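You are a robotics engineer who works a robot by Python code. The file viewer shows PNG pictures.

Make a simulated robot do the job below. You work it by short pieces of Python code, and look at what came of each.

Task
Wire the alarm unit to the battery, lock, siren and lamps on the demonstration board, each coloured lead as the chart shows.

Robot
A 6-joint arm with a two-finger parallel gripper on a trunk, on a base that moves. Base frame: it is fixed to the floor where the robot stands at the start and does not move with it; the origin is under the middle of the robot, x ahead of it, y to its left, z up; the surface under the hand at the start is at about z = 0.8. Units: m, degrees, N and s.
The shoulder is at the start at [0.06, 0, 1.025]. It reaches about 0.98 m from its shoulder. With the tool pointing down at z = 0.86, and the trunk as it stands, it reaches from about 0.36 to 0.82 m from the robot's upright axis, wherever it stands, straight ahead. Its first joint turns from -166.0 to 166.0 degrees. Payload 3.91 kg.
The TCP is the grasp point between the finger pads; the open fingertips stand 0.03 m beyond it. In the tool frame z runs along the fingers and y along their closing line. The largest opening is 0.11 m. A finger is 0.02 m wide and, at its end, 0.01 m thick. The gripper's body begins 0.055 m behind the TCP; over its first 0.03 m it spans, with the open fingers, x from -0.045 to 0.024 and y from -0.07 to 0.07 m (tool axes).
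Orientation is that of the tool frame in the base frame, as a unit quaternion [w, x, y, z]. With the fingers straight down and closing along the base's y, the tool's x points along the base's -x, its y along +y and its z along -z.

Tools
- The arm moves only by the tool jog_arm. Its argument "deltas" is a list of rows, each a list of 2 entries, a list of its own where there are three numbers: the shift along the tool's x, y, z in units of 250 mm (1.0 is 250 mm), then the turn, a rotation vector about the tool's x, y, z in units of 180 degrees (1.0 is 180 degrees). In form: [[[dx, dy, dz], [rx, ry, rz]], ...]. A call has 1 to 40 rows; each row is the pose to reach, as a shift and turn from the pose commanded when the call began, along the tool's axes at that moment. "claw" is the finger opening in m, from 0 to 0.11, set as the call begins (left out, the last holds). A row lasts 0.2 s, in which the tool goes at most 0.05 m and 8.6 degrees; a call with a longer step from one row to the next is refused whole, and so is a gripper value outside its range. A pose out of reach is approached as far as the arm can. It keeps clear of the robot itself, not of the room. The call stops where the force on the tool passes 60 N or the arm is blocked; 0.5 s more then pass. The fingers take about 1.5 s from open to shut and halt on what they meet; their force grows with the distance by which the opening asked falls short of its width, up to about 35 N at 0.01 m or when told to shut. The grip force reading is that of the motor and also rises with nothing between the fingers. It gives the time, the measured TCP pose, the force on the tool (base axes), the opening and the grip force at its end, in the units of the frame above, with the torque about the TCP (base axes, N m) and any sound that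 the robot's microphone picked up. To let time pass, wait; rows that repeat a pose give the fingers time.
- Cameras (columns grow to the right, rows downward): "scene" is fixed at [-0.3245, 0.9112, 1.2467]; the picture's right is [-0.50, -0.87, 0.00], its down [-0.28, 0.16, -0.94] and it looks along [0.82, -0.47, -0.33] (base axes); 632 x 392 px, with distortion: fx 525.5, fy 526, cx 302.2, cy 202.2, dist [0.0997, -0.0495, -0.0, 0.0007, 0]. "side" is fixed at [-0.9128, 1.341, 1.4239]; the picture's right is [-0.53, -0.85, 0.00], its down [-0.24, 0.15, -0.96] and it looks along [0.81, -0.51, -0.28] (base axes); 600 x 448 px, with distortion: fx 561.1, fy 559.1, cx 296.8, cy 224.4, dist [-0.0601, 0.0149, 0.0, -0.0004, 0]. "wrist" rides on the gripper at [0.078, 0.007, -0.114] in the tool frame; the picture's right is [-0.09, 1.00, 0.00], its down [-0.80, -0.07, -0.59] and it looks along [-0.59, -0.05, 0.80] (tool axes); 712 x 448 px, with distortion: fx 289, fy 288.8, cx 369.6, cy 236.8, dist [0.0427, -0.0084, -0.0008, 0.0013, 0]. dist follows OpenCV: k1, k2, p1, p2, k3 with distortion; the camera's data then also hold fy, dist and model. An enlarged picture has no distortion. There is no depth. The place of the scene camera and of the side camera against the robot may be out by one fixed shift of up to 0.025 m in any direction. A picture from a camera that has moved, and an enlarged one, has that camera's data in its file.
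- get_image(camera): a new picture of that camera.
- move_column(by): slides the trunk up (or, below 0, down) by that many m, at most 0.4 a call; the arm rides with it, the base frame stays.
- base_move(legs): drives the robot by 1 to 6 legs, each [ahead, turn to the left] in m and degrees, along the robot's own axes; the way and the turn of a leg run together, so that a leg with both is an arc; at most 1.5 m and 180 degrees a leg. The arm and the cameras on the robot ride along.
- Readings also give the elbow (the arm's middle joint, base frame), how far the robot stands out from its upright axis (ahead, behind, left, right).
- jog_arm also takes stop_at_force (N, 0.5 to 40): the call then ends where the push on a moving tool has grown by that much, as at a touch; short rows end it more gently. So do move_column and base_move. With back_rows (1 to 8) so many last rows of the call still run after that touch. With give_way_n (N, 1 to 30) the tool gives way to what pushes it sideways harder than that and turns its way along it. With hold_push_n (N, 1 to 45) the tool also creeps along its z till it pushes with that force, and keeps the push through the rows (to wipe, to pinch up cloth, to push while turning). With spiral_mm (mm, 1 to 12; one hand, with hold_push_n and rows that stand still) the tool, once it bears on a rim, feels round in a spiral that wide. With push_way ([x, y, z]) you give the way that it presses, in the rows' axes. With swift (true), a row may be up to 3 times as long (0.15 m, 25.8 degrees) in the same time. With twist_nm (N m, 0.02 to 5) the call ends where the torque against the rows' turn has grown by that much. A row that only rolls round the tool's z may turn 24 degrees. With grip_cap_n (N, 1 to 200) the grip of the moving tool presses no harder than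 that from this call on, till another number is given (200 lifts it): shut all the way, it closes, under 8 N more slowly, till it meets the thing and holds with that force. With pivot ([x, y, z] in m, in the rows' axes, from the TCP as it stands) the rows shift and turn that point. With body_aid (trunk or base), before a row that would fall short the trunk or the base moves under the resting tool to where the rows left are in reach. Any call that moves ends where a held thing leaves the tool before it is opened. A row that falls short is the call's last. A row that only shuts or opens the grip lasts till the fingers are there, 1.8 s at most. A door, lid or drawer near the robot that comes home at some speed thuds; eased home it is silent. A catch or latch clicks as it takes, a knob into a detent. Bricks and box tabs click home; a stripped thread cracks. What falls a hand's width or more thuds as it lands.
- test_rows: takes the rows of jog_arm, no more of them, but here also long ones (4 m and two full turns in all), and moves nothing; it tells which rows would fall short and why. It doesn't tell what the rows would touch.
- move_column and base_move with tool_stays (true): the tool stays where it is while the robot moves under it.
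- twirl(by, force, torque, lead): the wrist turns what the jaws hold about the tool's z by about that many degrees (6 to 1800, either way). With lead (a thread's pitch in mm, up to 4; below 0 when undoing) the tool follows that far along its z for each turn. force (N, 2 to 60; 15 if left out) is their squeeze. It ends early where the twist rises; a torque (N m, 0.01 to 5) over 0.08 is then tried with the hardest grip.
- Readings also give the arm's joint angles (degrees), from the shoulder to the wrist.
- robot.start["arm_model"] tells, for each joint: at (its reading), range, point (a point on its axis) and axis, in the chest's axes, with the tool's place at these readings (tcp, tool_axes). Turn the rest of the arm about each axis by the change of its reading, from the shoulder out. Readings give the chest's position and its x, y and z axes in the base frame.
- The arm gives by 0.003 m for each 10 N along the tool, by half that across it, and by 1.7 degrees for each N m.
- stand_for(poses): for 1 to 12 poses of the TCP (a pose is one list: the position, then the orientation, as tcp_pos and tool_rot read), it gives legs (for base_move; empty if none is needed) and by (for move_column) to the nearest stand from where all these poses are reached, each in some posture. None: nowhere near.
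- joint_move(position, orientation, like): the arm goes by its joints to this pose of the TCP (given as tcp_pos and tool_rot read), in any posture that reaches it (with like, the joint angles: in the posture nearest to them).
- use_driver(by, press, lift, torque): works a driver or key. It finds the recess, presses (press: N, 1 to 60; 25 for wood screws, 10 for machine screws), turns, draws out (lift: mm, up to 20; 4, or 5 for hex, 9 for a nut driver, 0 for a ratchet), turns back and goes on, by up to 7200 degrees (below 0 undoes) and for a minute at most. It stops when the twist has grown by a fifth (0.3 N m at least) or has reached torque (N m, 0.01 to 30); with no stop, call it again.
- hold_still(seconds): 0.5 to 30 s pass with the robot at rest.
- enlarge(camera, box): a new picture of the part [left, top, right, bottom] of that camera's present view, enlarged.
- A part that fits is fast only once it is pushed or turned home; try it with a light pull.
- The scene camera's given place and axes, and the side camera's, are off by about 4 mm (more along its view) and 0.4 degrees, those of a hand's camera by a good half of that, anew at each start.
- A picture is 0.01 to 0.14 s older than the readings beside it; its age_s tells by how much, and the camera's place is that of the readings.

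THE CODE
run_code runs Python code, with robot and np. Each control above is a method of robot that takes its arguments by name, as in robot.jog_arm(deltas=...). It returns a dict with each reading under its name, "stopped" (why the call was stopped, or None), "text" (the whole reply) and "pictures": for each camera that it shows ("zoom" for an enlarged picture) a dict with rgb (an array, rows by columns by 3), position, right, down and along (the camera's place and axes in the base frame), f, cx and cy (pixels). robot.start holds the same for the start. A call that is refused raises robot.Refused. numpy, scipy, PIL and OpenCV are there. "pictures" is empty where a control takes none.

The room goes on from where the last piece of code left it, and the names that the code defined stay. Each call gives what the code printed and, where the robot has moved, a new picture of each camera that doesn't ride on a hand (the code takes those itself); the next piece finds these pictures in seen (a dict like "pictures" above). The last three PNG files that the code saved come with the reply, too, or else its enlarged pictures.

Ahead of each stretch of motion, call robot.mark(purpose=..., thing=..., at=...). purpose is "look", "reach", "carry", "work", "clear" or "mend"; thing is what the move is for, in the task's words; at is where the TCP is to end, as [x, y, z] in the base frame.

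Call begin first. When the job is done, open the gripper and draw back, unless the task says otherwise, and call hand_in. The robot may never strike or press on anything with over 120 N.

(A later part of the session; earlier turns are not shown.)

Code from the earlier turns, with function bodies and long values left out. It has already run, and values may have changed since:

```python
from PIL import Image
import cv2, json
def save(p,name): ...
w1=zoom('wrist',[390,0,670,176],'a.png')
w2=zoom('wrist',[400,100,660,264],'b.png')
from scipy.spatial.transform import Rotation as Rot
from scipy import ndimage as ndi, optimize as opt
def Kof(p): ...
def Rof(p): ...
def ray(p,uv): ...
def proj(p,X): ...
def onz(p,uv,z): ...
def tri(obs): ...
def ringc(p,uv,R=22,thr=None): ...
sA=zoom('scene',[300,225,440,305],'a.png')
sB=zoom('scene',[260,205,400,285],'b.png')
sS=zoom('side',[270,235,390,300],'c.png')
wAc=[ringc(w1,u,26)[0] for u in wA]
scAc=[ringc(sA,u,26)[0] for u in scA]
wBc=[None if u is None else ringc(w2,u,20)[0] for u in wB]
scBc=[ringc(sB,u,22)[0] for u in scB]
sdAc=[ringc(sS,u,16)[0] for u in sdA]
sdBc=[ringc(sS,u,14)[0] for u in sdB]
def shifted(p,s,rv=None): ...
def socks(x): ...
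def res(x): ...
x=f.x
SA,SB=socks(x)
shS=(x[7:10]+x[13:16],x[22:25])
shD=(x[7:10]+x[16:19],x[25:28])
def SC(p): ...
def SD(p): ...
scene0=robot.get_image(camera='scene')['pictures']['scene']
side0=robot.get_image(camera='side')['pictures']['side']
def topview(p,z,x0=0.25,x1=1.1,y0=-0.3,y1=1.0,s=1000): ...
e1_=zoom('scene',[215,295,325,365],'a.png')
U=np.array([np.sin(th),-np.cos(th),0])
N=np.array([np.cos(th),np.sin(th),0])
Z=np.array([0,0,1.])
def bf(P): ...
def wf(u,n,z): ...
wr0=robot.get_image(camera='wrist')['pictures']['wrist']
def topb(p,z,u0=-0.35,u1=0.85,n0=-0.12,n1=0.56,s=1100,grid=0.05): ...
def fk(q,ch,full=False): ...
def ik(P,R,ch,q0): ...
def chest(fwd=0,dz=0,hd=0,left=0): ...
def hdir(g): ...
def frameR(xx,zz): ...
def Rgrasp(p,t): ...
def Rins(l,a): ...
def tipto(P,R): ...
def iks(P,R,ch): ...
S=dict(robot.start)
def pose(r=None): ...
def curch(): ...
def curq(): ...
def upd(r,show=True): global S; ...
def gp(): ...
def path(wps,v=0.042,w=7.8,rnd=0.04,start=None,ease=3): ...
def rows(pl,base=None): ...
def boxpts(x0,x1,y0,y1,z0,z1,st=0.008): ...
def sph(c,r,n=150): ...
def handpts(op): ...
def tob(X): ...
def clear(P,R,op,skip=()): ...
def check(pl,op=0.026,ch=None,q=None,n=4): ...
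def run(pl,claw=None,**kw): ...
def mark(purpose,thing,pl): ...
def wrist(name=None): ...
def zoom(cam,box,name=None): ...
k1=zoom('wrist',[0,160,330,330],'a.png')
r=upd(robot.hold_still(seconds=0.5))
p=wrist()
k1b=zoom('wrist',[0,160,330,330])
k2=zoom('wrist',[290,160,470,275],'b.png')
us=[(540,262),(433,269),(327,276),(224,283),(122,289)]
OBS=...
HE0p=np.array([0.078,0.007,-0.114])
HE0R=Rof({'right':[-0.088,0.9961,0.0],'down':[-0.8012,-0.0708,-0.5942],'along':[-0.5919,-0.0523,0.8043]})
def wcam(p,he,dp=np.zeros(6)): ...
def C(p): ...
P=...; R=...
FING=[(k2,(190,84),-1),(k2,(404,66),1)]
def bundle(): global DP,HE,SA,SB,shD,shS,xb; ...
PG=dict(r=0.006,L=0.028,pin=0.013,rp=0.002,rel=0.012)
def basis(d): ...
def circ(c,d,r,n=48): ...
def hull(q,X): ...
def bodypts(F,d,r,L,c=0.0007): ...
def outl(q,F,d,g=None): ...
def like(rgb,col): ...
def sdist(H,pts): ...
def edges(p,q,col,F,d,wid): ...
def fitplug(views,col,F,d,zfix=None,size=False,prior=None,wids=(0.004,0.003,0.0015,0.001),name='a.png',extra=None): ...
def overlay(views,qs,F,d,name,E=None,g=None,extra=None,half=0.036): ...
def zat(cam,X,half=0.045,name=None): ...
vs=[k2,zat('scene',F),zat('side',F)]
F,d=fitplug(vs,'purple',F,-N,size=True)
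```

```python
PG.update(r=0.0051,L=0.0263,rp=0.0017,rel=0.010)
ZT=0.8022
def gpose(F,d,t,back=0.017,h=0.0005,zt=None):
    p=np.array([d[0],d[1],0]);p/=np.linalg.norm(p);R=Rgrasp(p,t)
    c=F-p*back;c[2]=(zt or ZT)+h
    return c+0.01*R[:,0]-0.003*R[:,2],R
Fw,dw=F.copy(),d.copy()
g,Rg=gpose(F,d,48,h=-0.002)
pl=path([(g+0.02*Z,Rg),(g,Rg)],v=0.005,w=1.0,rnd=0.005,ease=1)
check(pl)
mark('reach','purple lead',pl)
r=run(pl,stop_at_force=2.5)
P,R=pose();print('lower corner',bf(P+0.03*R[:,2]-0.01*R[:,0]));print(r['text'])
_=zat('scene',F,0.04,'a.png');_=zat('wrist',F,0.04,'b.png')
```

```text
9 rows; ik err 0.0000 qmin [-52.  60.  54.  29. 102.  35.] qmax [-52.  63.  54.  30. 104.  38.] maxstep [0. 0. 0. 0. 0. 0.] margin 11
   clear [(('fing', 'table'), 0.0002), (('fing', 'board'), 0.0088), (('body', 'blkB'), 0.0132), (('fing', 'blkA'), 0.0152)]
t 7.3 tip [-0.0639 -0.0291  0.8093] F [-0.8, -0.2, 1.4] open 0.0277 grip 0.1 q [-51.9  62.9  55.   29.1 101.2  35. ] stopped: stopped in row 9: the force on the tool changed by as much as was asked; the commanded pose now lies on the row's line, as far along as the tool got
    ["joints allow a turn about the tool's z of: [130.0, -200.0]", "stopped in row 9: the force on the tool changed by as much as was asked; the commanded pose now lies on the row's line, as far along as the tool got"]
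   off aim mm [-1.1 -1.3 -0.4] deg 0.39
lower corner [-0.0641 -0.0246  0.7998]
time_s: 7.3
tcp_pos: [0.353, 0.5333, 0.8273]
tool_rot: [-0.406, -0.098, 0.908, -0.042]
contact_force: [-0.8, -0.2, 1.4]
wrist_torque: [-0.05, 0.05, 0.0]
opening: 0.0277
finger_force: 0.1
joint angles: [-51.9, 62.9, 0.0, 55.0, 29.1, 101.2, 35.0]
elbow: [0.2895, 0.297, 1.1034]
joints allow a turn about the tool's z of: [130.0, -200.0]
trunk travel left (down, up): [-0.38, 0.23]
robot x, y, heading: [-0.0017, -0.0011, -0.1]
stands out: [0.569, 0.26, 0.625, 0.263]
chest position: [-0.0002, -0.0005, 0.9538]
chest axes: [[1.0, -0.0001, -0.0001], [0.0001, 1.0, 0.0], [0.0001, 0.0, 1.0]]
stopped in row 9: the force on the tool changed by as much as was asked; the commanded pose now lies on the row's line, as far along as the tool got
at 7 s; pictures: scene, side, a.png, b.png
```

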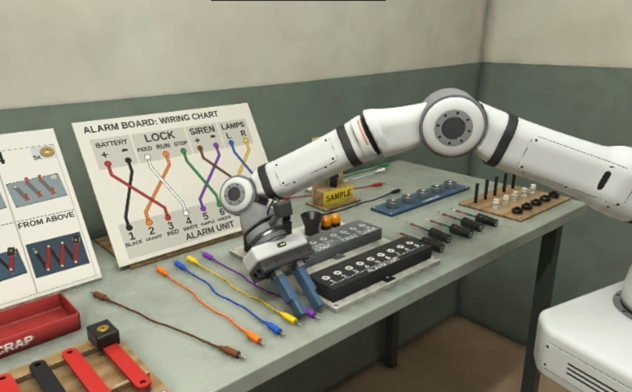

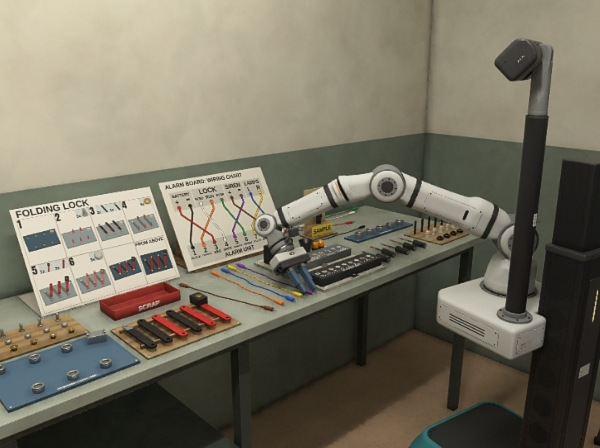

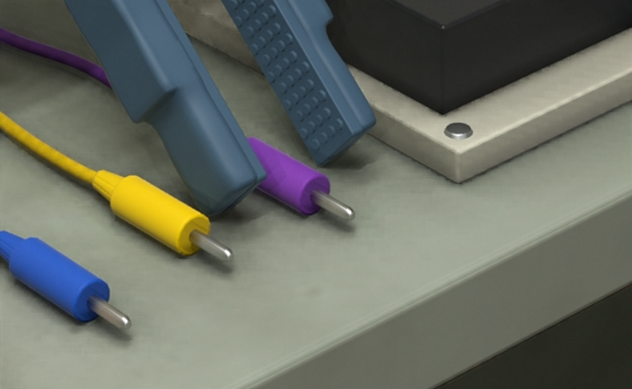

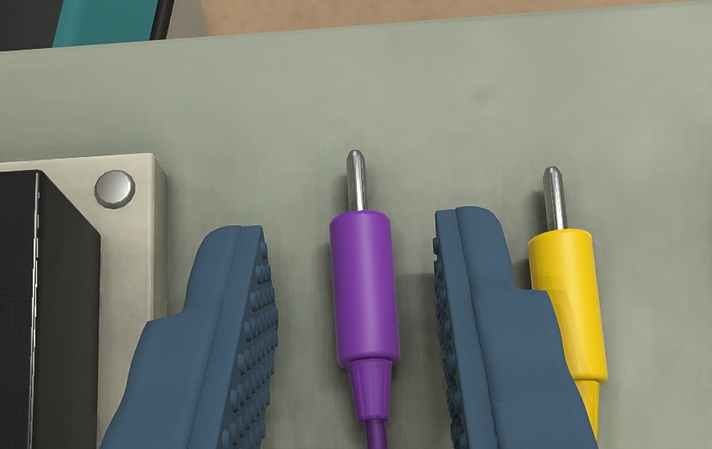

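```python
vs=[zat('wrist',F,0.04)]
F1,d1_=fitplug(vs,'purple',F,d,name='a.png')
def rel(dv,n=1,claw=None,rv=None,hold=0,**kw):
    P,R=pose();t=R.T@np.array(dv,float)/0.25;w=np.zeros(3) if rv is None else R.T@np.array(rv)/np.pi
    D=[[list(map(float,t*(i+1)/n)),list(map(float,w*(i+1)/n))] for i in range(n)];D+=[D[-1]]*hold
    if claw is not None:kw['claw']=claw
    return upd(robot.jog_arm(deltas=D,**kw))
rel(0.0008*Z,claw=0.0,hold=3)
vs=[zat('wrist',F,0.04),zat('scene',F,0.04)]
F2,d2_=fitplug(vs,'purple',F,d,name='b.png')
P,R=pose();print('in hand',R.T@(F2-P),R.T@d2_)
```

```text
purple front [-0.0654 -0.0391  0.8118] dir [ 0.021 -0.999  0.029] r,L 0.0051 0.0263 n [69] rms 0.15
t 8.7 tip [-0.0626 -0.0279  0.8105] F [0.1, -0.3, -1.3] open 0.0097 grip 34.9 q [-51.9  62.8  55.   29.1 101.2  35. ] stopped: None
    ['mean force: [-0.02, 0.32, 0.08]', "joints allow a turn about the tool's z of: [130.0, -200.0]"]
purple front [-0.0624 -0.0404  0.8072] dir [-0.035 -0.999  0.042] r,L 0.0051 0.0263 n [71, 39] rms 0.91
in hand [0.0059 0.0001 0.0385] [0.6963 0.054  0.7157]
at 9 s; pictures: scene, side, a.png, b.png
```

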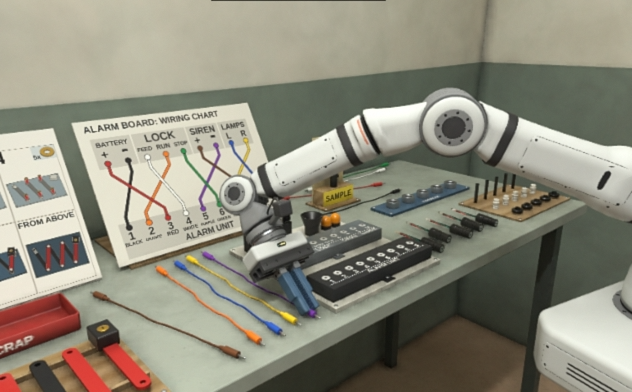

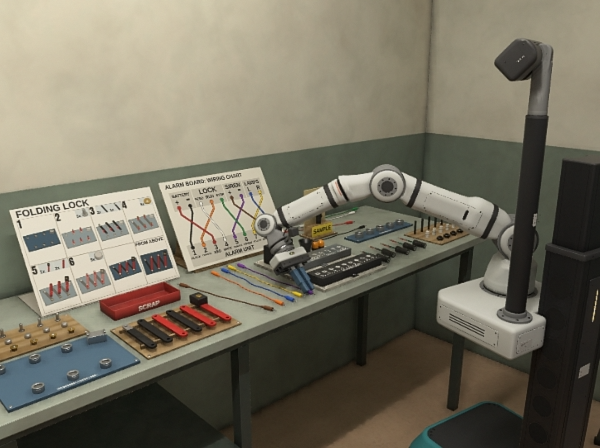

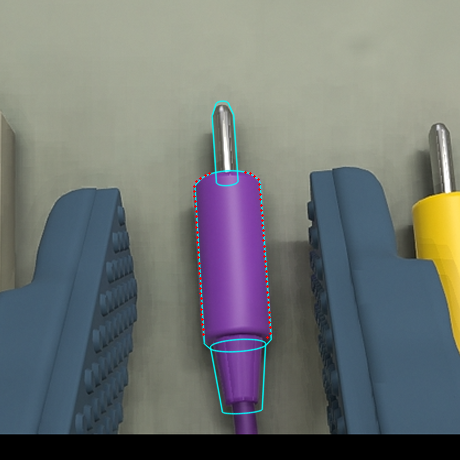

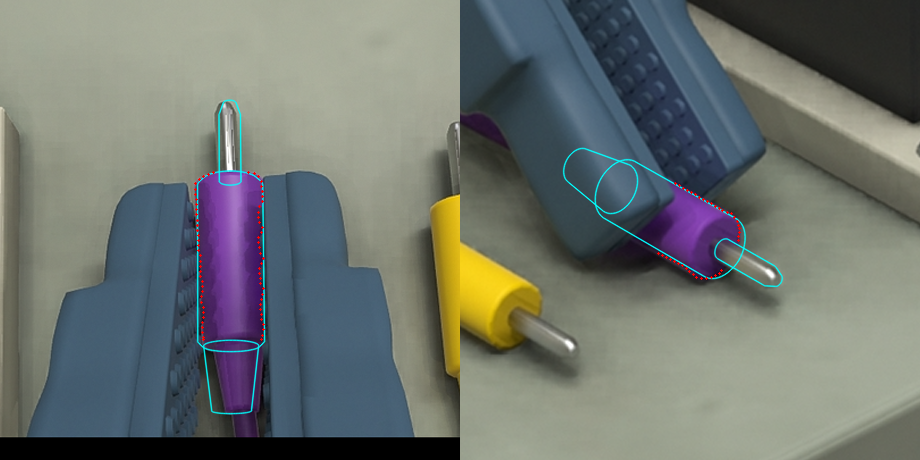

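```python
g0,R0=gp()
pl=path([(g0+0.04*Z+0.005*N,R0),(wf(-0.064,0.02,0.97),Rgrasp(-N,20)),(wf(-0.064,0.05,1.12),Rins(hdir(-170),15)),(wf(-0.04,0.06,1.20),Rins(hdir(-160),25)),(wf(0.2,0.11,1.20),Rins(hdir(-100),18)),(wf(0.42,0.175,1.19),Rins(hdir(-40),0))],ease=6,rnd=0.06)
q=check(pl,0.01)
for P,R in pl[::3]: print(bf(P+0.027*R[:,2]))
Rb=Rins(hdir(-20),42)
pl2=path([(wf(0.42,0.17,1.08),Rins(hdir(-35),8)),(wf(0.175,0.13,0.90),Rb),(wf(0.175,0.13,0.87),Rb)],start=(wf(0.42,0.175,1.19),Rins(hdir(-40),0)))
check(pl2,0.01,q=q)
```

```text
32 rows; ik err 0.0000 qmin [ -60.   14.   44.  -11.   75. -142.] qmax [ -9.  63.  68.  29. 106.  42.] maxstep [ 4.  4.  4.  5.  4. 12.] margin 9
   clear [(('fing', 'table'), 0.0078), (('fing', 'board'), 0.0147), (('body', 'blkB'), 0.0184), (('fing', 'blkA'), 0.0209)]
[-0.0626 -0.027   0.8173]
[-0.0629 -0.0136  0.876 ]
[-0.0639  0.0185  0.9688]
[-0.064   0.0388  1.0642]
[-0.0475  0.0567  1.1726]
[0.036  0.0758 1.2   ]
[0.1275 0.0949 1.2   ]
[0.217  0.1151 1.1992]
[0.2983 0.139  1.1955]
[0.3749 0.1617 1.192 ]
[0.4155 0.1737 1.1902]
13 rows; ik err 0.0000 qmin [ -26.   28.   44.    0.   95. -148.] qmax [  -8.   54.   66.   23.  106. -142.] maxstep [2. 4. 6. 3. 4. 2.] margin 9
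   clear [(('fing', 'blkB'), 0.0251), (('fing', 'horn'), 0.0327), (('cam', 'sampleP'), 0.0376), (('body', 'key'), 0.049)]
at 9 s; pictures: none, as the robot has not moved
```

```python
mark('carry','purple lead',pl)
r=run(pl)
_=zoom('scene',[300,20,600,260],'a.png');wrist('b.png');
```

```text
t 15.6 tip [0.4171 0.1762 1.193 ] F [-0.4, -0.9, 0.4] open 0.0097 grip 35.0 q [  -9.9   29.6   44.    -0.3  106.4 -141.7] stopped: None
    ["joints allow a turn about the tool's z of: [310.0, -30.0]"]
   off aim mm [0.6 3.2 3. ] deg 0.35
at 16 s; pictures: scene, side, a.png, b.png
```

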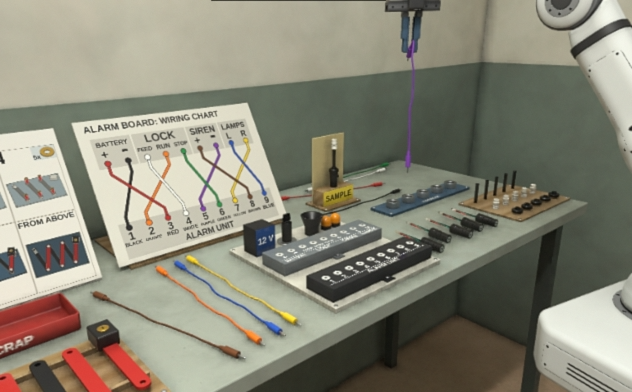

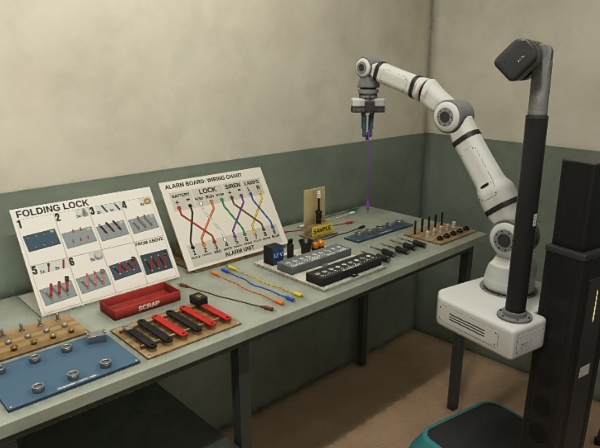

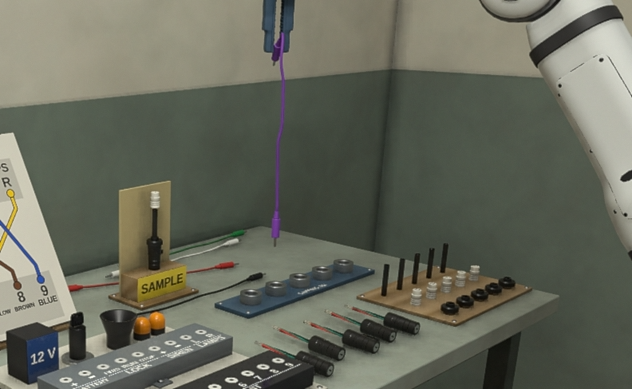

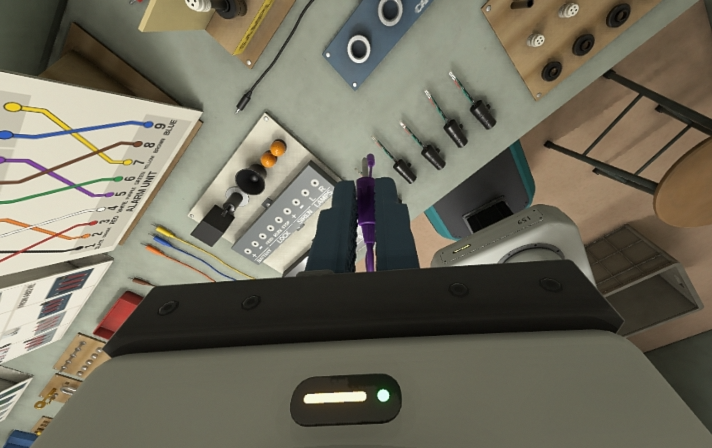

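```python
g0,R0=gp()
Fh=wf(0.41,0.147,0.91)
vs=[zat('scene',Fh,0.06,'b.png'),zat('side',Fh,0.06)]
def blob(p,col):
    m=ndi.binary_opening(like(p['rgb'],col)>.5,iterations=3);l,n=ndi.label(m)
    dt=ndi.distance_transform_edt(m);k=dt>0.8*dt.max();yy,xx=np.nonzero(k);return np.array([xx.mean(),yy.mean()])
X,e=tri([(C(v),blob(v,'purple')) for v in vs]);print(bf(X),e)
wv=zat('wrist',X,0.06);X,e=tri([(C(vs[0]),blob(vs[0],'purple')),(C(vs[1]),blob(vs[1],'purple'))])
m1=zoom('wrist',[200,130,400,280],'c.png')
_=zat('scene',g0,0.06,'a.png')
```

```text
[0.3743 0.1275 0.9597] [np.float64(0.00020329216024428035), np.float64(0.00020329216024431374)]
at 17 s; pictures: b.png, c.png, a.png
```

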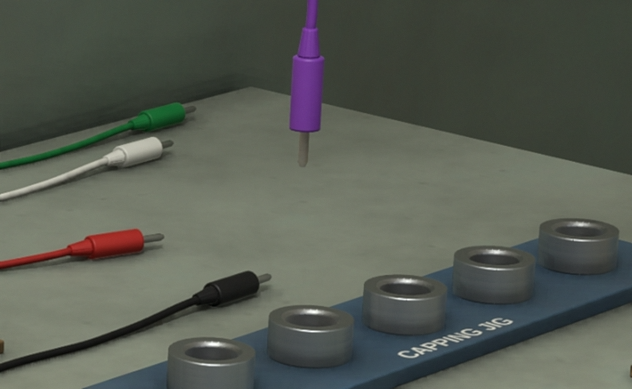

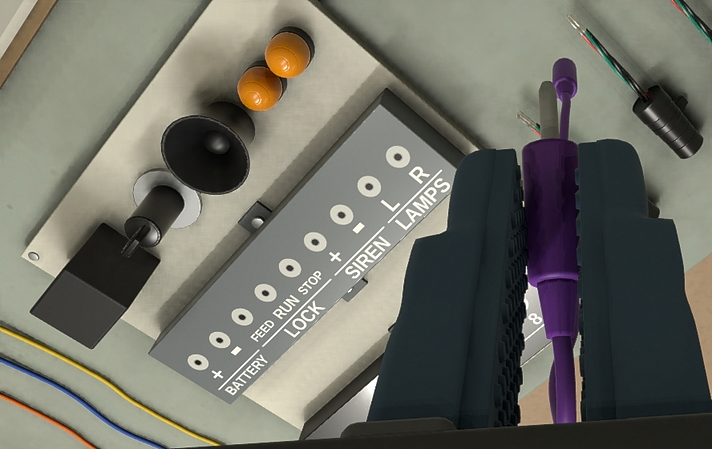

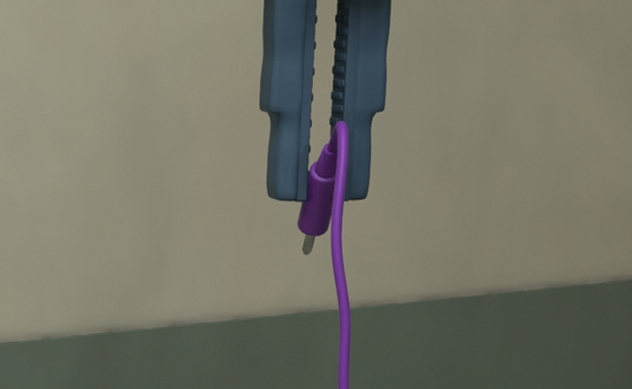

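```python
def addobs(p,names,R=None,vi=None):
    q=C(p);ob=[]
    for nme in names:
        a,i=nme[0],int(nme[1])-1;X=(SA if a=='A' else SB)[i];uv=proj(q,X)[0];sc=q['f']/((X-q['position'])@q['along'])
        c=ringc(p,uv,int(R or 0.012*sc))
        if c is None: print('miss',nme);continue
        print(nme,((c[0]-uv)/sc*1000).round(1),c[1],end='; ');ob.append((a,i,c[0]))
    print()
    vi=max(o[3] for o in OBS)+1 if vi is None else vi
    OBS.append((p['cam'],p,ob,vi))
addobs(m1,['B%d'%i for i in range(1,10)]);bundle();print(DP)
print(bf(tri([(C(m1),(565,74)),(C(vs[0]),blob(vs[0],'purple'))])[0]))
for i in range(4):
    v=zat('scene',wf(0.39,0.14,0.96),0.06);print(blob(v,'purple'),end=' ')
```

```text
B1 [-0.8 -1.3] 260; B2 [-0.9 -1.3] 267; B3 [-0.7 -1.3] 281; B4 [-0.8 -1.4] 302; B5 [-0.7 -1.4] 321; B6 [-0.7 -1.5] 344; B7 [-0.7 -1.5] 364; B8 [-0.6 -1.6] 386; B9 [-0.6 -1.7] 417; 
board [ 0.398   0.3581  0.8372  0.1949  0.029   0.1302 -0.0001] sd [0.0005 0.0004 0.0014 0.002  0.     0.0002 0.0002] 
HE [-0.0012  0.0016  0.0006 -0.0002  0.0002  0.0001] sd [0.0008 0.0003 0.0011 0.0014 0.0019 0.002 ] 
rms 0.25756705281888587 A1 [0.0002 0.0013 0.8372] A9 [0.2325 0.0013 0.8372] B1 [0.0002 0.1315 0.8372] B9 [0.2324 0.1315 0.8372]
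[[ 0.     -0.0003  0.0001 -0.0004  0.0003 -0.0003]
 [ 0.0001  0.0002 -0.      0.0001 -0.      0.0002]
 [-0.0001  0.0001 -0.     -0.0002  0.0004  0.    ]]
[0.375  0.1285 0.9588]
[316.415 210.624] [316.3736 210.6011] [316.3989 210.3533] [316.3772 210.6754]
at 17 s; pictures: 058_zoom.png, 059_zoom.png, 060_zoom.png
```

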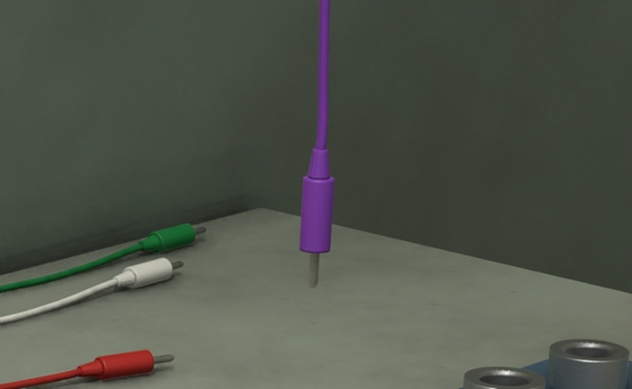

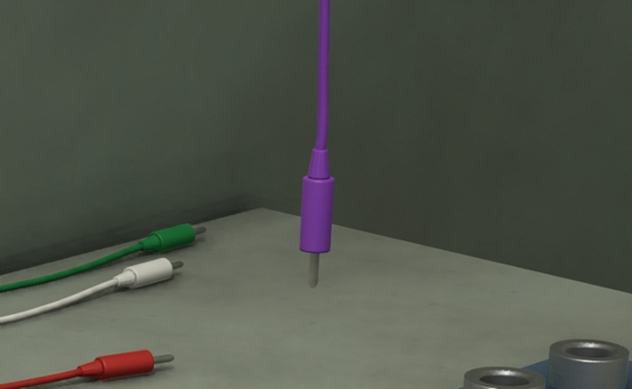

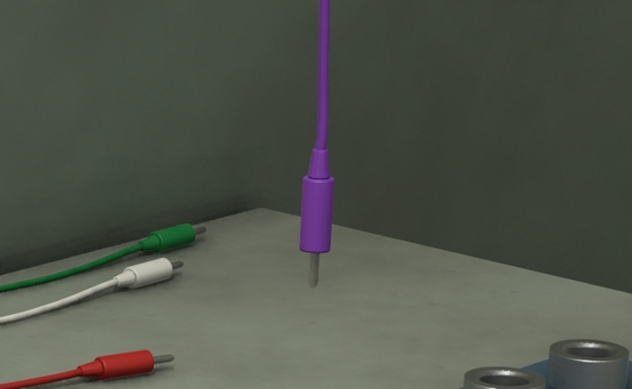

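```python
def ih_nom(t,back=0.017,h=0.0042):
    t=np.radians(t);d=np.array([np.cos(t),0,np.sin(t)]);up=np.array([np.sin(t),0,-np.cos(t)])
    return np.array([-0.01,0,0.03])+d*back+up*h,d
IH=ih_nom(48,0.017,0.0044);print(IH)
def inspose(sock,g,gap,IH_=None):
    Ft,dt=IH_ or IH;a=np.degrees(np.arctan2(dt[0],dt[2]));R=Rins(hdir(g),a)
    P=sock+Z*(gap+PG['pin'])-R@Ft
    return P+0.027*R[:,2],R
gh,Rh=inspose(SB[6],-20,0.008)
pl=path([(wf(0.485,0.195,1.085),Rins(hdir(-40),0)),(wf(0.42,0.19,1.04),Rins(hdir(-38),4)),(wf(0.31,0.168,0.985),Rins(hdir(-30),22)),(gh+0.035*Z+0.02*U,Rins(hdir(-20),40)),(gh,Rh)],v=0.025,ease=4,rnd=0.03)
pl+=[pl[-1]]
check(pl,0.01)
mark('carry','purple lead',pl)
r=run(pl)
_=zoom('scene',[280,150,480,275],'a.png');wrist('b.png');
vs=[zat('wrist',SB[6]+0.02*Z,0.04),zat('scene',SB[6]+0.02*Z,0.04),zat('side',SB[6]+0.02*Z,0.04)]
P,R=pose()
overlay(vs,[C(v) for v in vs],P+R@IH[0],R@IH[1],'c.png',extra=[circ(SB[6],Z,0.0075),circ(SB[6],Z,0.002)])
```

```text
(array([0.0046, 0.    , 0.0397]), array([0.6691, 0.    , 0.7431]))
25 rows; ik err 0.0000 qmin [ -25.   29.   44.   -0.   86. -148.] qmax [  -4.   55.   68.   23.  106. -142.] maxstep [2. 2. 4. 2. 3. 1.] margin 9
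   clear [(('fing', 'blkB'), 0.0259), (('fing', 'horn'), 0.0284), (('cam', 'sampleP'), 0.0307), (('flange', 'sampleP'), 0.0466)]
t 21.8 tip [0.1764 0.1361 0.8702] F [-0.1, 0.5, -0.1] open 0.0097 grip 35.3 q [ -25.3   54.4   59.3   22.8  101.7 -148.1] stopped: None
    ["joints allow a turn about the tool's z of: [320.0, -20.0]"]
   off aim mm [-0.2 -0.5 -0.5] deg 0.51
at 22 s; pictures: scene, side, a.png, b.png, c.png
```

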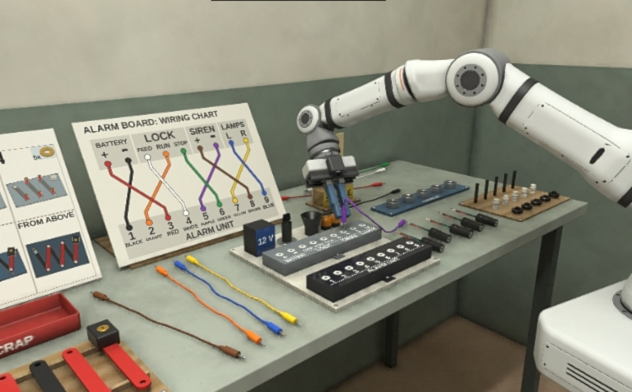

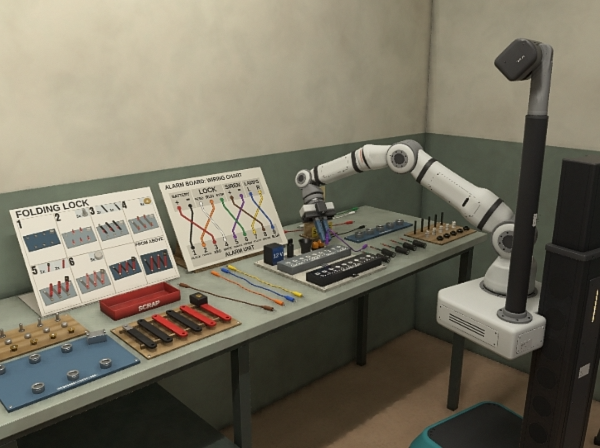

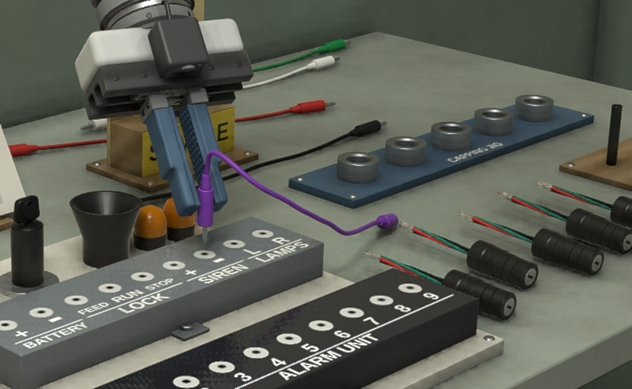

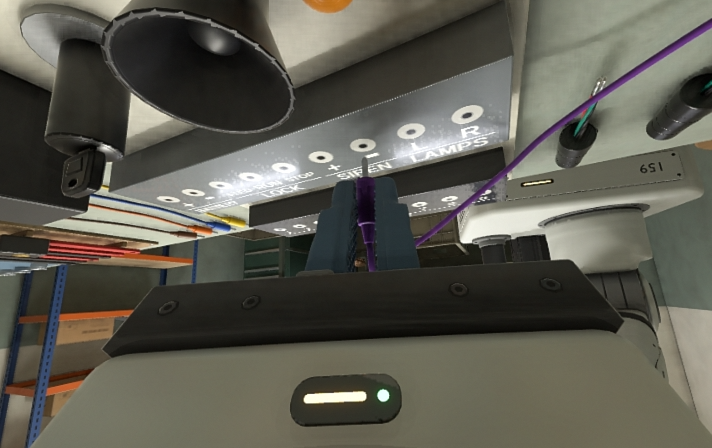

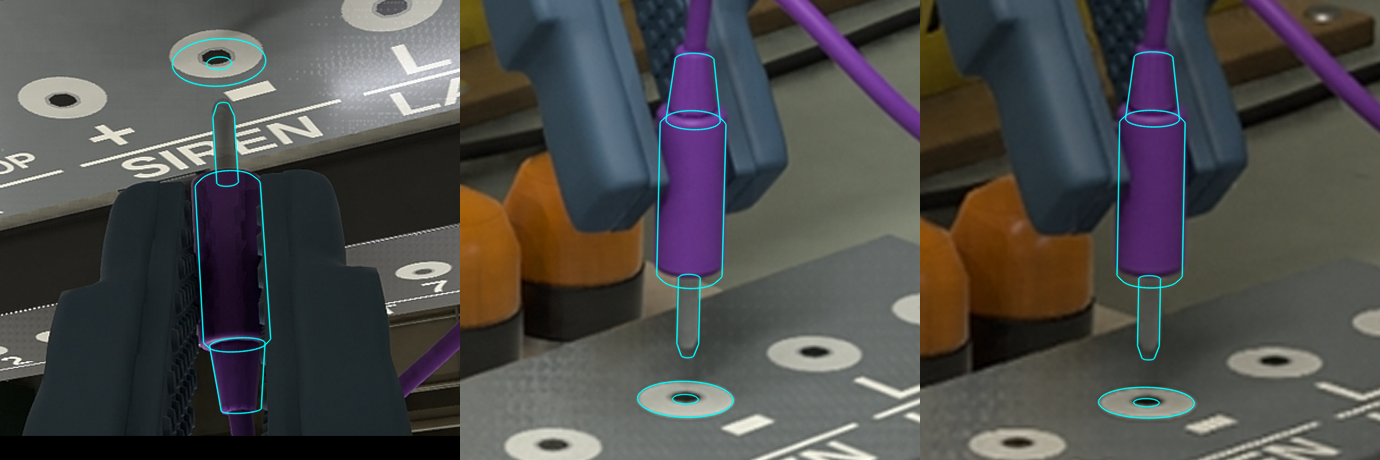

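```python
m2=zoom('wrist',[240,80,510,200],'a.png')
addobs(m2,['B5','B6','B7','B8'],R=34);bundle();print(DP)
def occmask(p,q,op=None,grow=0.0007):
    P,R=p['tcp'];h=(S['opening'] if op is None else op)/2;m=np.zeros(p['rgb'].shape[:2],np.uint8)
    for sg in(1,-1):
        for b in((-.01,.01,h,h+.0105,0,.03),(-.011,.011,h,h+.017,-.05,.003)):
            X=np.array([[a,sg*y,z] for a in(b[0]-grow,b[1]+grow) for y in(b[2]-grow,b[3]+grow) for z in(b[4],b[5]+grow)])@R.T+P
            cv2.fillPoly(m,[hull(q,X).astype(np.int32)],1)
    return m>0
def regview(p,sock):
    q=dict(C(p));uv=proj(q,sock)[0];sc=q['f']/((sock-q['position'])@q['along']);c=ringc(p,uv,int(0.0105*sc))
    ex=cv2.contourArea(proj(q,circ(sock,Z,0.0075)).astype(np.float32))
    if c is not None and abs(c[1]/ex-1)<0.2 and np.linalg.norm(c[0]-uv)/sc<0.003:
        o=c[0]-uv;q['cx']+=o[0];q['cy']+=o[1];print(p['cam'],'ring shift mm',(o/sc*1000).round(1),'area %.2f'%(c[1]/ex),end='; ')
    else: print(p['cam'],'ring not registered',None if c is None else round(c[1]/ex,2),end='; ')
    p['q']=q;return q
def hover(col,sock,cams=('wrist','scene','side'),name='c.png'):
    global vs
    P,R=pose();F0=P+R@IH[0];d0=R@IH[1]
    vs=[zat(c,sock+0.02*Z,0.04) for c in cams]
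    for v in vs: v['occ']=occmask(v,regview(v,sock))
    print()
    pr=lambda f,dd:list((f-F0)/0.002)+[(dd@R[:,1])/0.01]+list((dd-d0)/0.04)
    F,d=fitplug(vs,col,F0,d0,prior=pr,wids=(0.0025,0.0015,0.001),name=name,extra=[circ(sock,Z,0.0075),circ(sock,Z,0.002)])
    e=F+d*PG['pin']-sock;print('tip - socket (u,n,z) mm',np.round([e@U*1e3,e@N*1e3,e[2]*1e3],2),'tilt %.1f'%np.degrees(np.arccos(-d[2])),'in hand',R.T@(F-P),R.T@d)
    return F,d
F,d=hover('purple',SB[6])
```

```text
B5 [-1.4  0.7] 2087; B6 [-0.6 -1.6] 1525; B7 [-0.5 -1.5] 1753; B8 [-0.1 -1.6] 2204; 
board [ 0.3989  0.3582  0.8371  0.1917  0.029   0.1302 -0.    ] sd [0.0004 0.0003 0.0007 0.0016 0.     0.0002 0.0002] 
HE [-0.0024  0.0017  0.001  -0.002   0.0021  0.0053] sd [0.0005 0.0003 0.0008 0.0012 0.0015 0.0016] 
rms 1.1526169994063884 A1 [0.0002 0.0025 0.8371] A9 [0.2325 0.0018 0.8371] B1 [0.0006 0.1327 0.8371] B9 [0.2329 0.132  0.8371]
[[-0.0002 -0.0003  0.0002 -0.0012 -0.0004  0.0019]
 [ 0.0013  0.0004  0.0001 -0.     -0.0004  0.002 ]
 [-0.     -0.0002  0.0002  0.001   0.0005  0.0013]
 [-0.0011  0.0001 -0.0004 -0.0064 -0.0008 -0.0016]]
wrist ring shift mm [-0.4 -0.3] area 0.97; scene ring shift mm [0.1 0.2] area 1.01; side ring shift mm [0.2 0.2] area 1.03; 
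purple front [0.1756 0.133  0.859 ] dir [-0.005 -0.004 -1.   ] r,L 0.0051 0.0263 n [5, 22, 20] rms 0.33
tip - socket (u,n,z) mm [0.73 0.72 8.96] tilt 0.3 in hand [0.005  0.0003 0.0375] [ 0.6621 -0.0007  0.7494]
at 22 s; pictures: a.png, c.png
```

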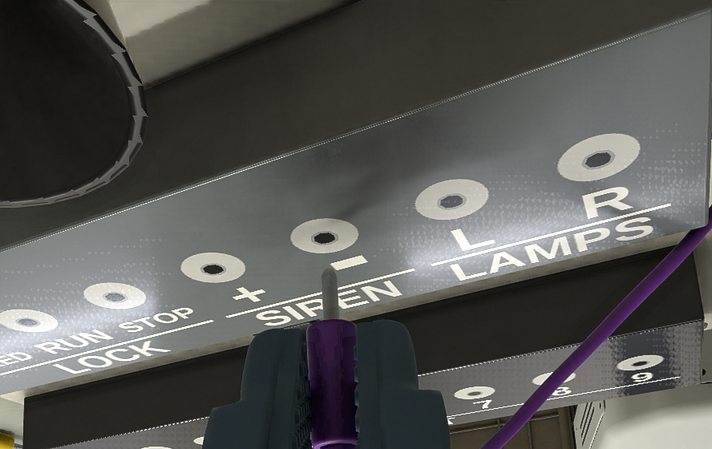

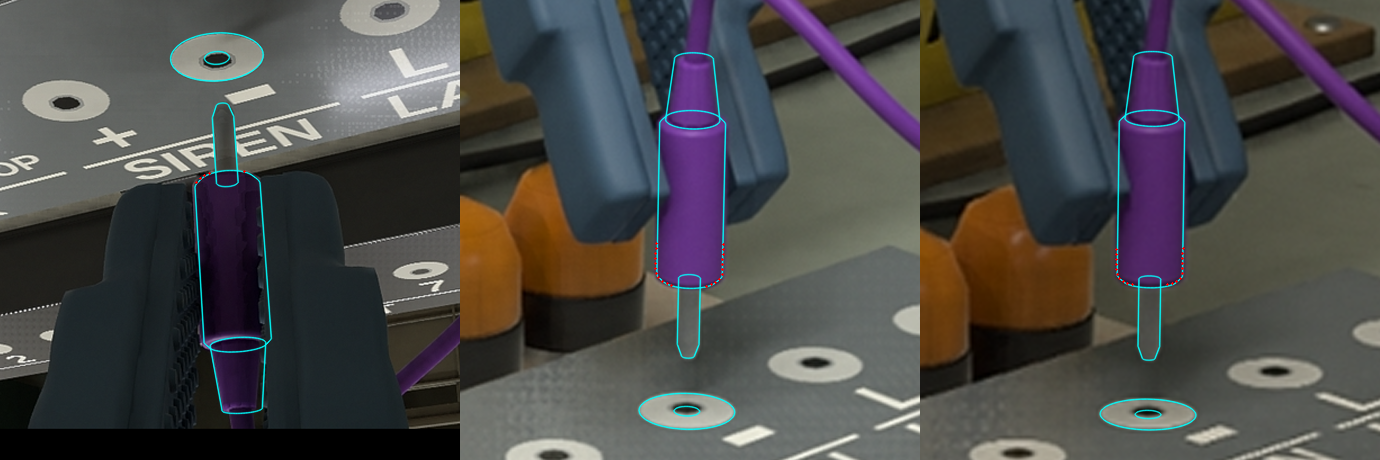

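```python
OBS[-1]=(OBS[-1][0],OBS[-1][1],OBS[-1][2][1:],OBS[-1][3]);bundle()
F,d=hover('purple',SB[6])
def insert(F,d,sock,force=10,over=0.003):
    global IH
    P,R=pose();IH=(R.T@(F-P),R.T@d)
    e=F+d*PG['pin']-sock;lat=np.array([-e[0],-e[1],0]);dep=e[2]+PG['pin']+over
    n=int(np.ceil(dep/0.0035));D=[]
    for i in range(n):
        dz=dep*(i+1)/n;k=min(1,dz/max(e[2]*0.45,1e-3));D.append([list(map(float,R.T@(lat*k-dz*Z)/0.25)),[0,0,0]])
    robot.mark(purpose='work',thing=THING,at=[float(a) for a in P+lat-(dep-over)*Z])
    r=upd(robot.jog_arm(deltas=D,stop_at_force=force));P,R=pose();f=P+R@IH[0]-sock
    print('front - socket mm',np.round([f@U*1e3,f@N*1e3,f[2]*1e3],2),'torque',r['wrist_torque'])
    return r
def look3(sock,name='a.png',cams=('wrist','scene','side'),half=0.03):
    ims=[]
    for c in cams:
        p=zat(c,sock+0.012*Z,half)['rgb'];h,w=p.shape[:2];m=min(h,w)
        ims.append(cv2.resize(p[(h-m)//2:(h+m)//2,(w-m)//2:(w+m)//2],(440,440),interpolation=cv2.INTER_CUBIC))
    Image.fromarray(np.hstack(ims)).save(name)
THING='purple lead'
r=insert(F,d,SB[6]);look3(SB[6])
```

```text
board [0.3981 0.3581 0.836  0.1962 0.029  0.1302 0.    ] sd [0.0005 0.0003 0.0007 0.0016 0.     0.0002 0.0002] 
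HE [-0.0019  0.0016  0.0016  0.0006  0.0013 -0.0012] sd [0.0005 0.0003 0.0008 0.0013 0.0015 0.0017] 
rms 0.3034320119031986 A1 [0.0002 0.0012 0.836 ] A9 [0.2325 0.0016 0.836 ] B1 [-0.      0.1314  0.836 ] B9 [0.2323 0.1317 0.836 ]
wrist ring shift mm [-0.2 -0.1] area 0.98; scene ring shift mm [0.1 0.2] area 1.01; side ring shift mm [0.2 0.2] area 1.03; 
purple front [0.1749 0.1323 0.858 ] dir [-0.004 -0.001 -1.   ] r,L 0.0051 0.0263 n [4, 24, 23] rms 0.30
tip - socket (u,n,z) mm [0.64 0.65 9.02] tilt 0.2 in hand [ 0.0051 -0.      0.0388] [ 0.6639 -0.0007  0.7478]
t 24.7 tip [0.1763 0.1358 0.849 ] F [-1.1, 0.0, -6.1] open 0.0097 grip 35.1 q [ -25.4   55.4   60.5   22.6   99.5 -148.8] stopped: stopped in row 8: the force on the tool changed by as much as was asked; the commanded pose now lies on the row's line, as far along as the tool got
    ["joints allow a turn about the tool's z of: [320.0, -20.0]", 'heard: snap', "stopped in row 8: the force on the tool changed by as much as was asked; the commanded pose now lies on the row's line, as far along as the tool got"]
front - socket mm [0.63 0.45 0.86] torque [-0.04, -0.07, 0.0]
at 25 s; pictures: scene, side, c.png, a.png
```

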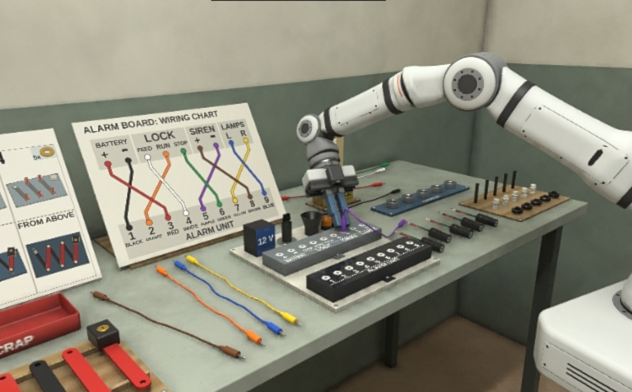

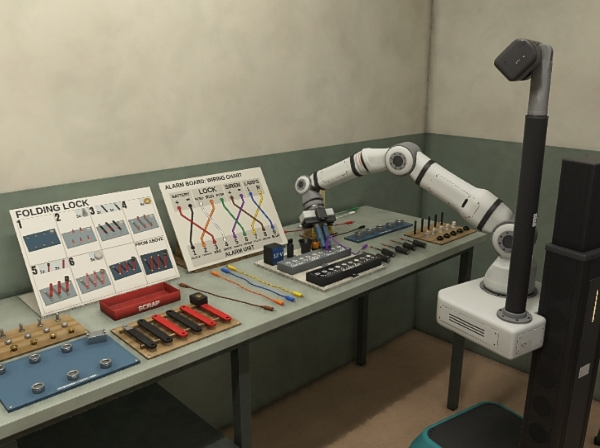

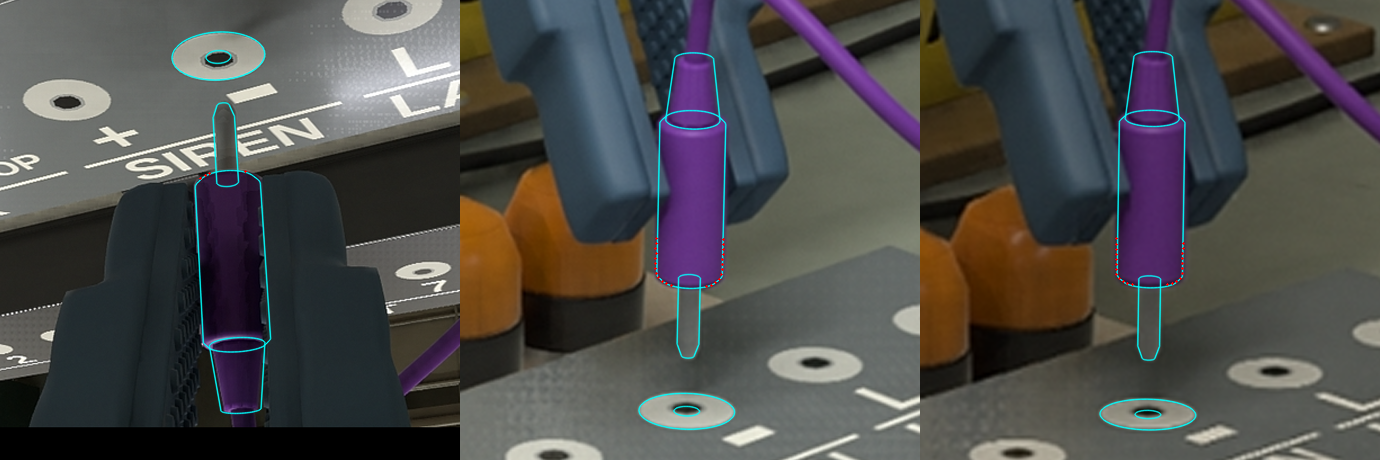

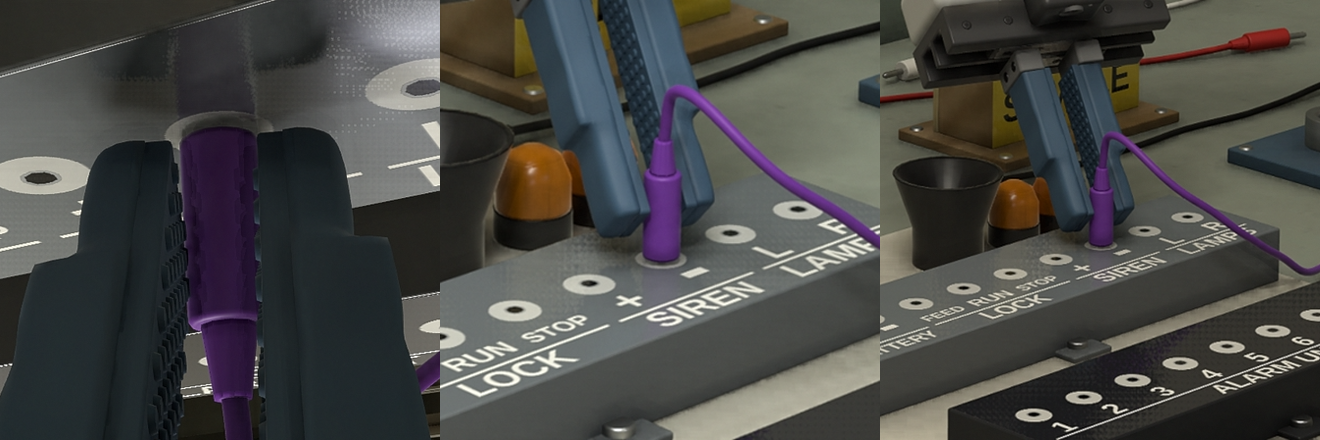

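```python
def seat(col,sock,cams=('scene','side'),name='c.png',grip=True):
    vs=[zat(c,sock+0.015*Z,0.035) for c in cams]
    for v in vs:
        if grip: v['occ']=occmask(v,C(v))
    pr=lambda f,dd:list((f-sock)[:2]/0.0004)+list((dd+Z)/0.03)
    F,d=fitplug(vs,col,sock+0.0005*Z,-Z,prior=pr,wids=(0.002,0.001),name=name,extra=[circ(sock,Z,0.0075)])
    print('gap mm %.2f'%((F-sock)[2]*1e3));return F,d
seat('purple',SB[6]);
```

```text
purple front [0.1743 0.1316 0.8365] dir [ 0.    -0.002 -1.   ] r,L 0.0051 0.0263 n [26, 25] rms 0.49
gap mm 0.59
at 25 s; pictures: c.png
```

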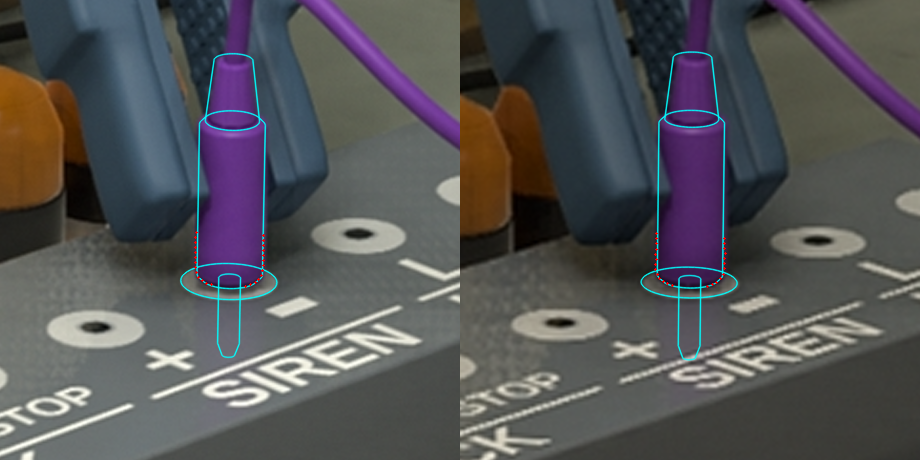

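```python
def depth(sock):
    P,R=pose();f=P+R@IH[0]-sock;print('   front - socket mm',np.round([f@U*1e3,f@N*1e3,f[2]*1e3],2))
rel(-0.004*Z,n=2,hold=2);depth(SB[6]);seat('purple',SB[6]);
```

```text
t 25.6 tip [0.1762 0.1361 0.849 ] F [-4.2, -2.5, 1.6] open 0.0097 grip 34.8 q [ -25.5   56.2   59.5   22.5  100.4 -148.7] stopped: None
    ['mean force: [-4.17, -1.91, 1.41]', "joints allow a turn about the tool's z of: [320.0, -20.0]"]
   front - socket mm [0.51 0.57 0.85]
purple front [0.1742 0.1316 0.8366] dir [ 0.004 -0.008 -1.   ] r,L 0.0051 0.0263 n [26, 25] rms 0.49
gap mm 0.66
at 26 s; pictures: scene, side, c.png
```

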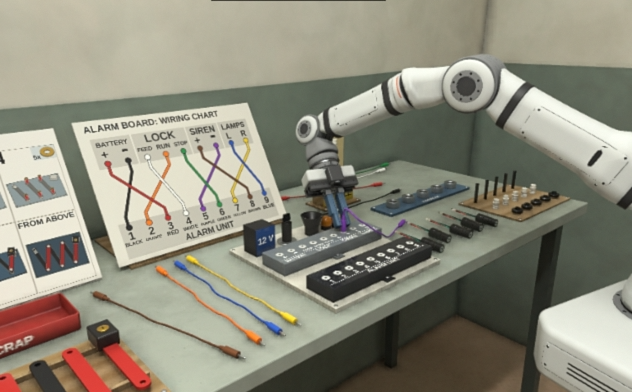

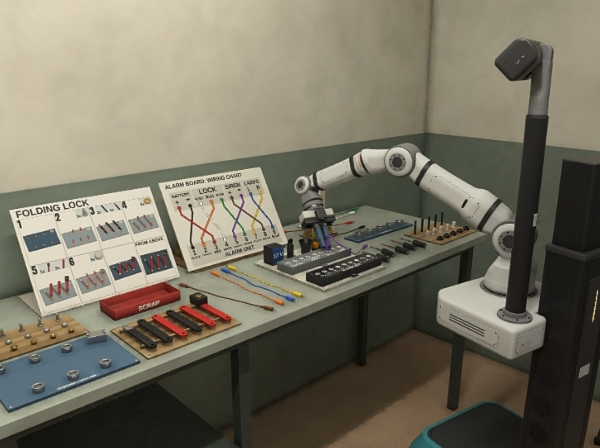

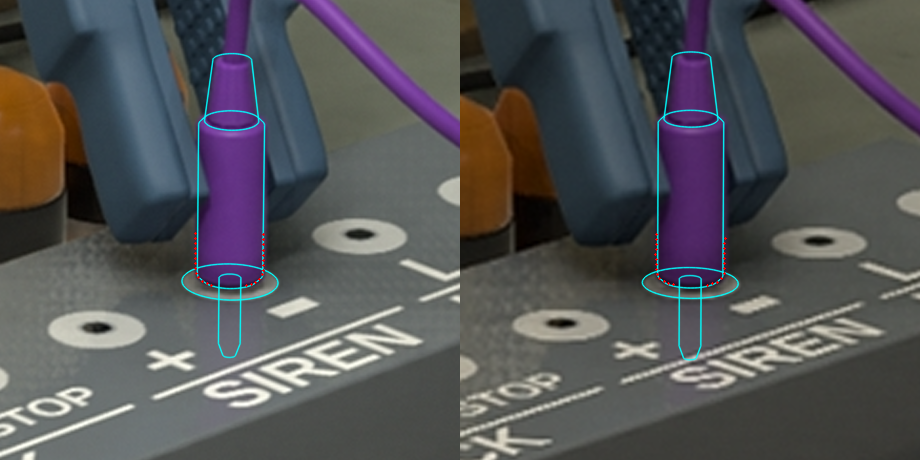

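```python
rel(-0.0045*Z,n=2,hold=2);depth(SB[6]);seat('purple',SB[6]);print(S['text'])
```

```text
t 26.5 tip [0.1758 0.1347 0.8476] F [-4.1, -2.6, 7.7] open 0.0097 grip 34.5 q [ -25.4   56.5   59.2   22.7  100.6 -148.8] stopped: None
    ['mean force: [-4.15, -1.75, 7.56]', "joints allow a turn about the tool's z of: [320.0, -20.0]"]
   front - socket mm [ 0.12 -0.9  -0.47]
purple front [0.1742 0.1316 0.8357] dir [-0.003 -0.004 -1.   ] r,L 0.0051 0.0263 n [22, 21] rms 0.49
gap mm -0.27
time_s: 26.5
tcp_pos: [0.5583, 0.3228, 0.8676]
tool_rot: [-0.027, 0.93, -0.073, -0.36]
contact_force: [-4.1, -2.6, 7.7]
mean force: [-4.15, -1.75, 7.56]
wrist_torque: [-0.06, 0.33, 0.1]
opening: 0.0097
finger_force: 34.5
joint angles: [-25.4, 56.5, 0.0, 59.2, 22.7, 100.6, -148.8]
elbow: [0.3809, 0.1525, 1.1465]
joints allow a turn about the tool's z of: [320.0, -20.0]
trunk travel left (down, up): [-0.38, 0.23]
robot x, y, heading: [-0.0017, -0.0011, -0.1]
stands out: [0.758, 0.26, 0.375, 0.263]
chest position: [0.0006, -0.0, 0.9565]
chest axes: [[1.0, 0.0, 0.0007], [0.0, 1.0, 0.0004], [-0.0007, -0.0004, 1.0]]
at 27 s; pictures: scene, side, c.png
```

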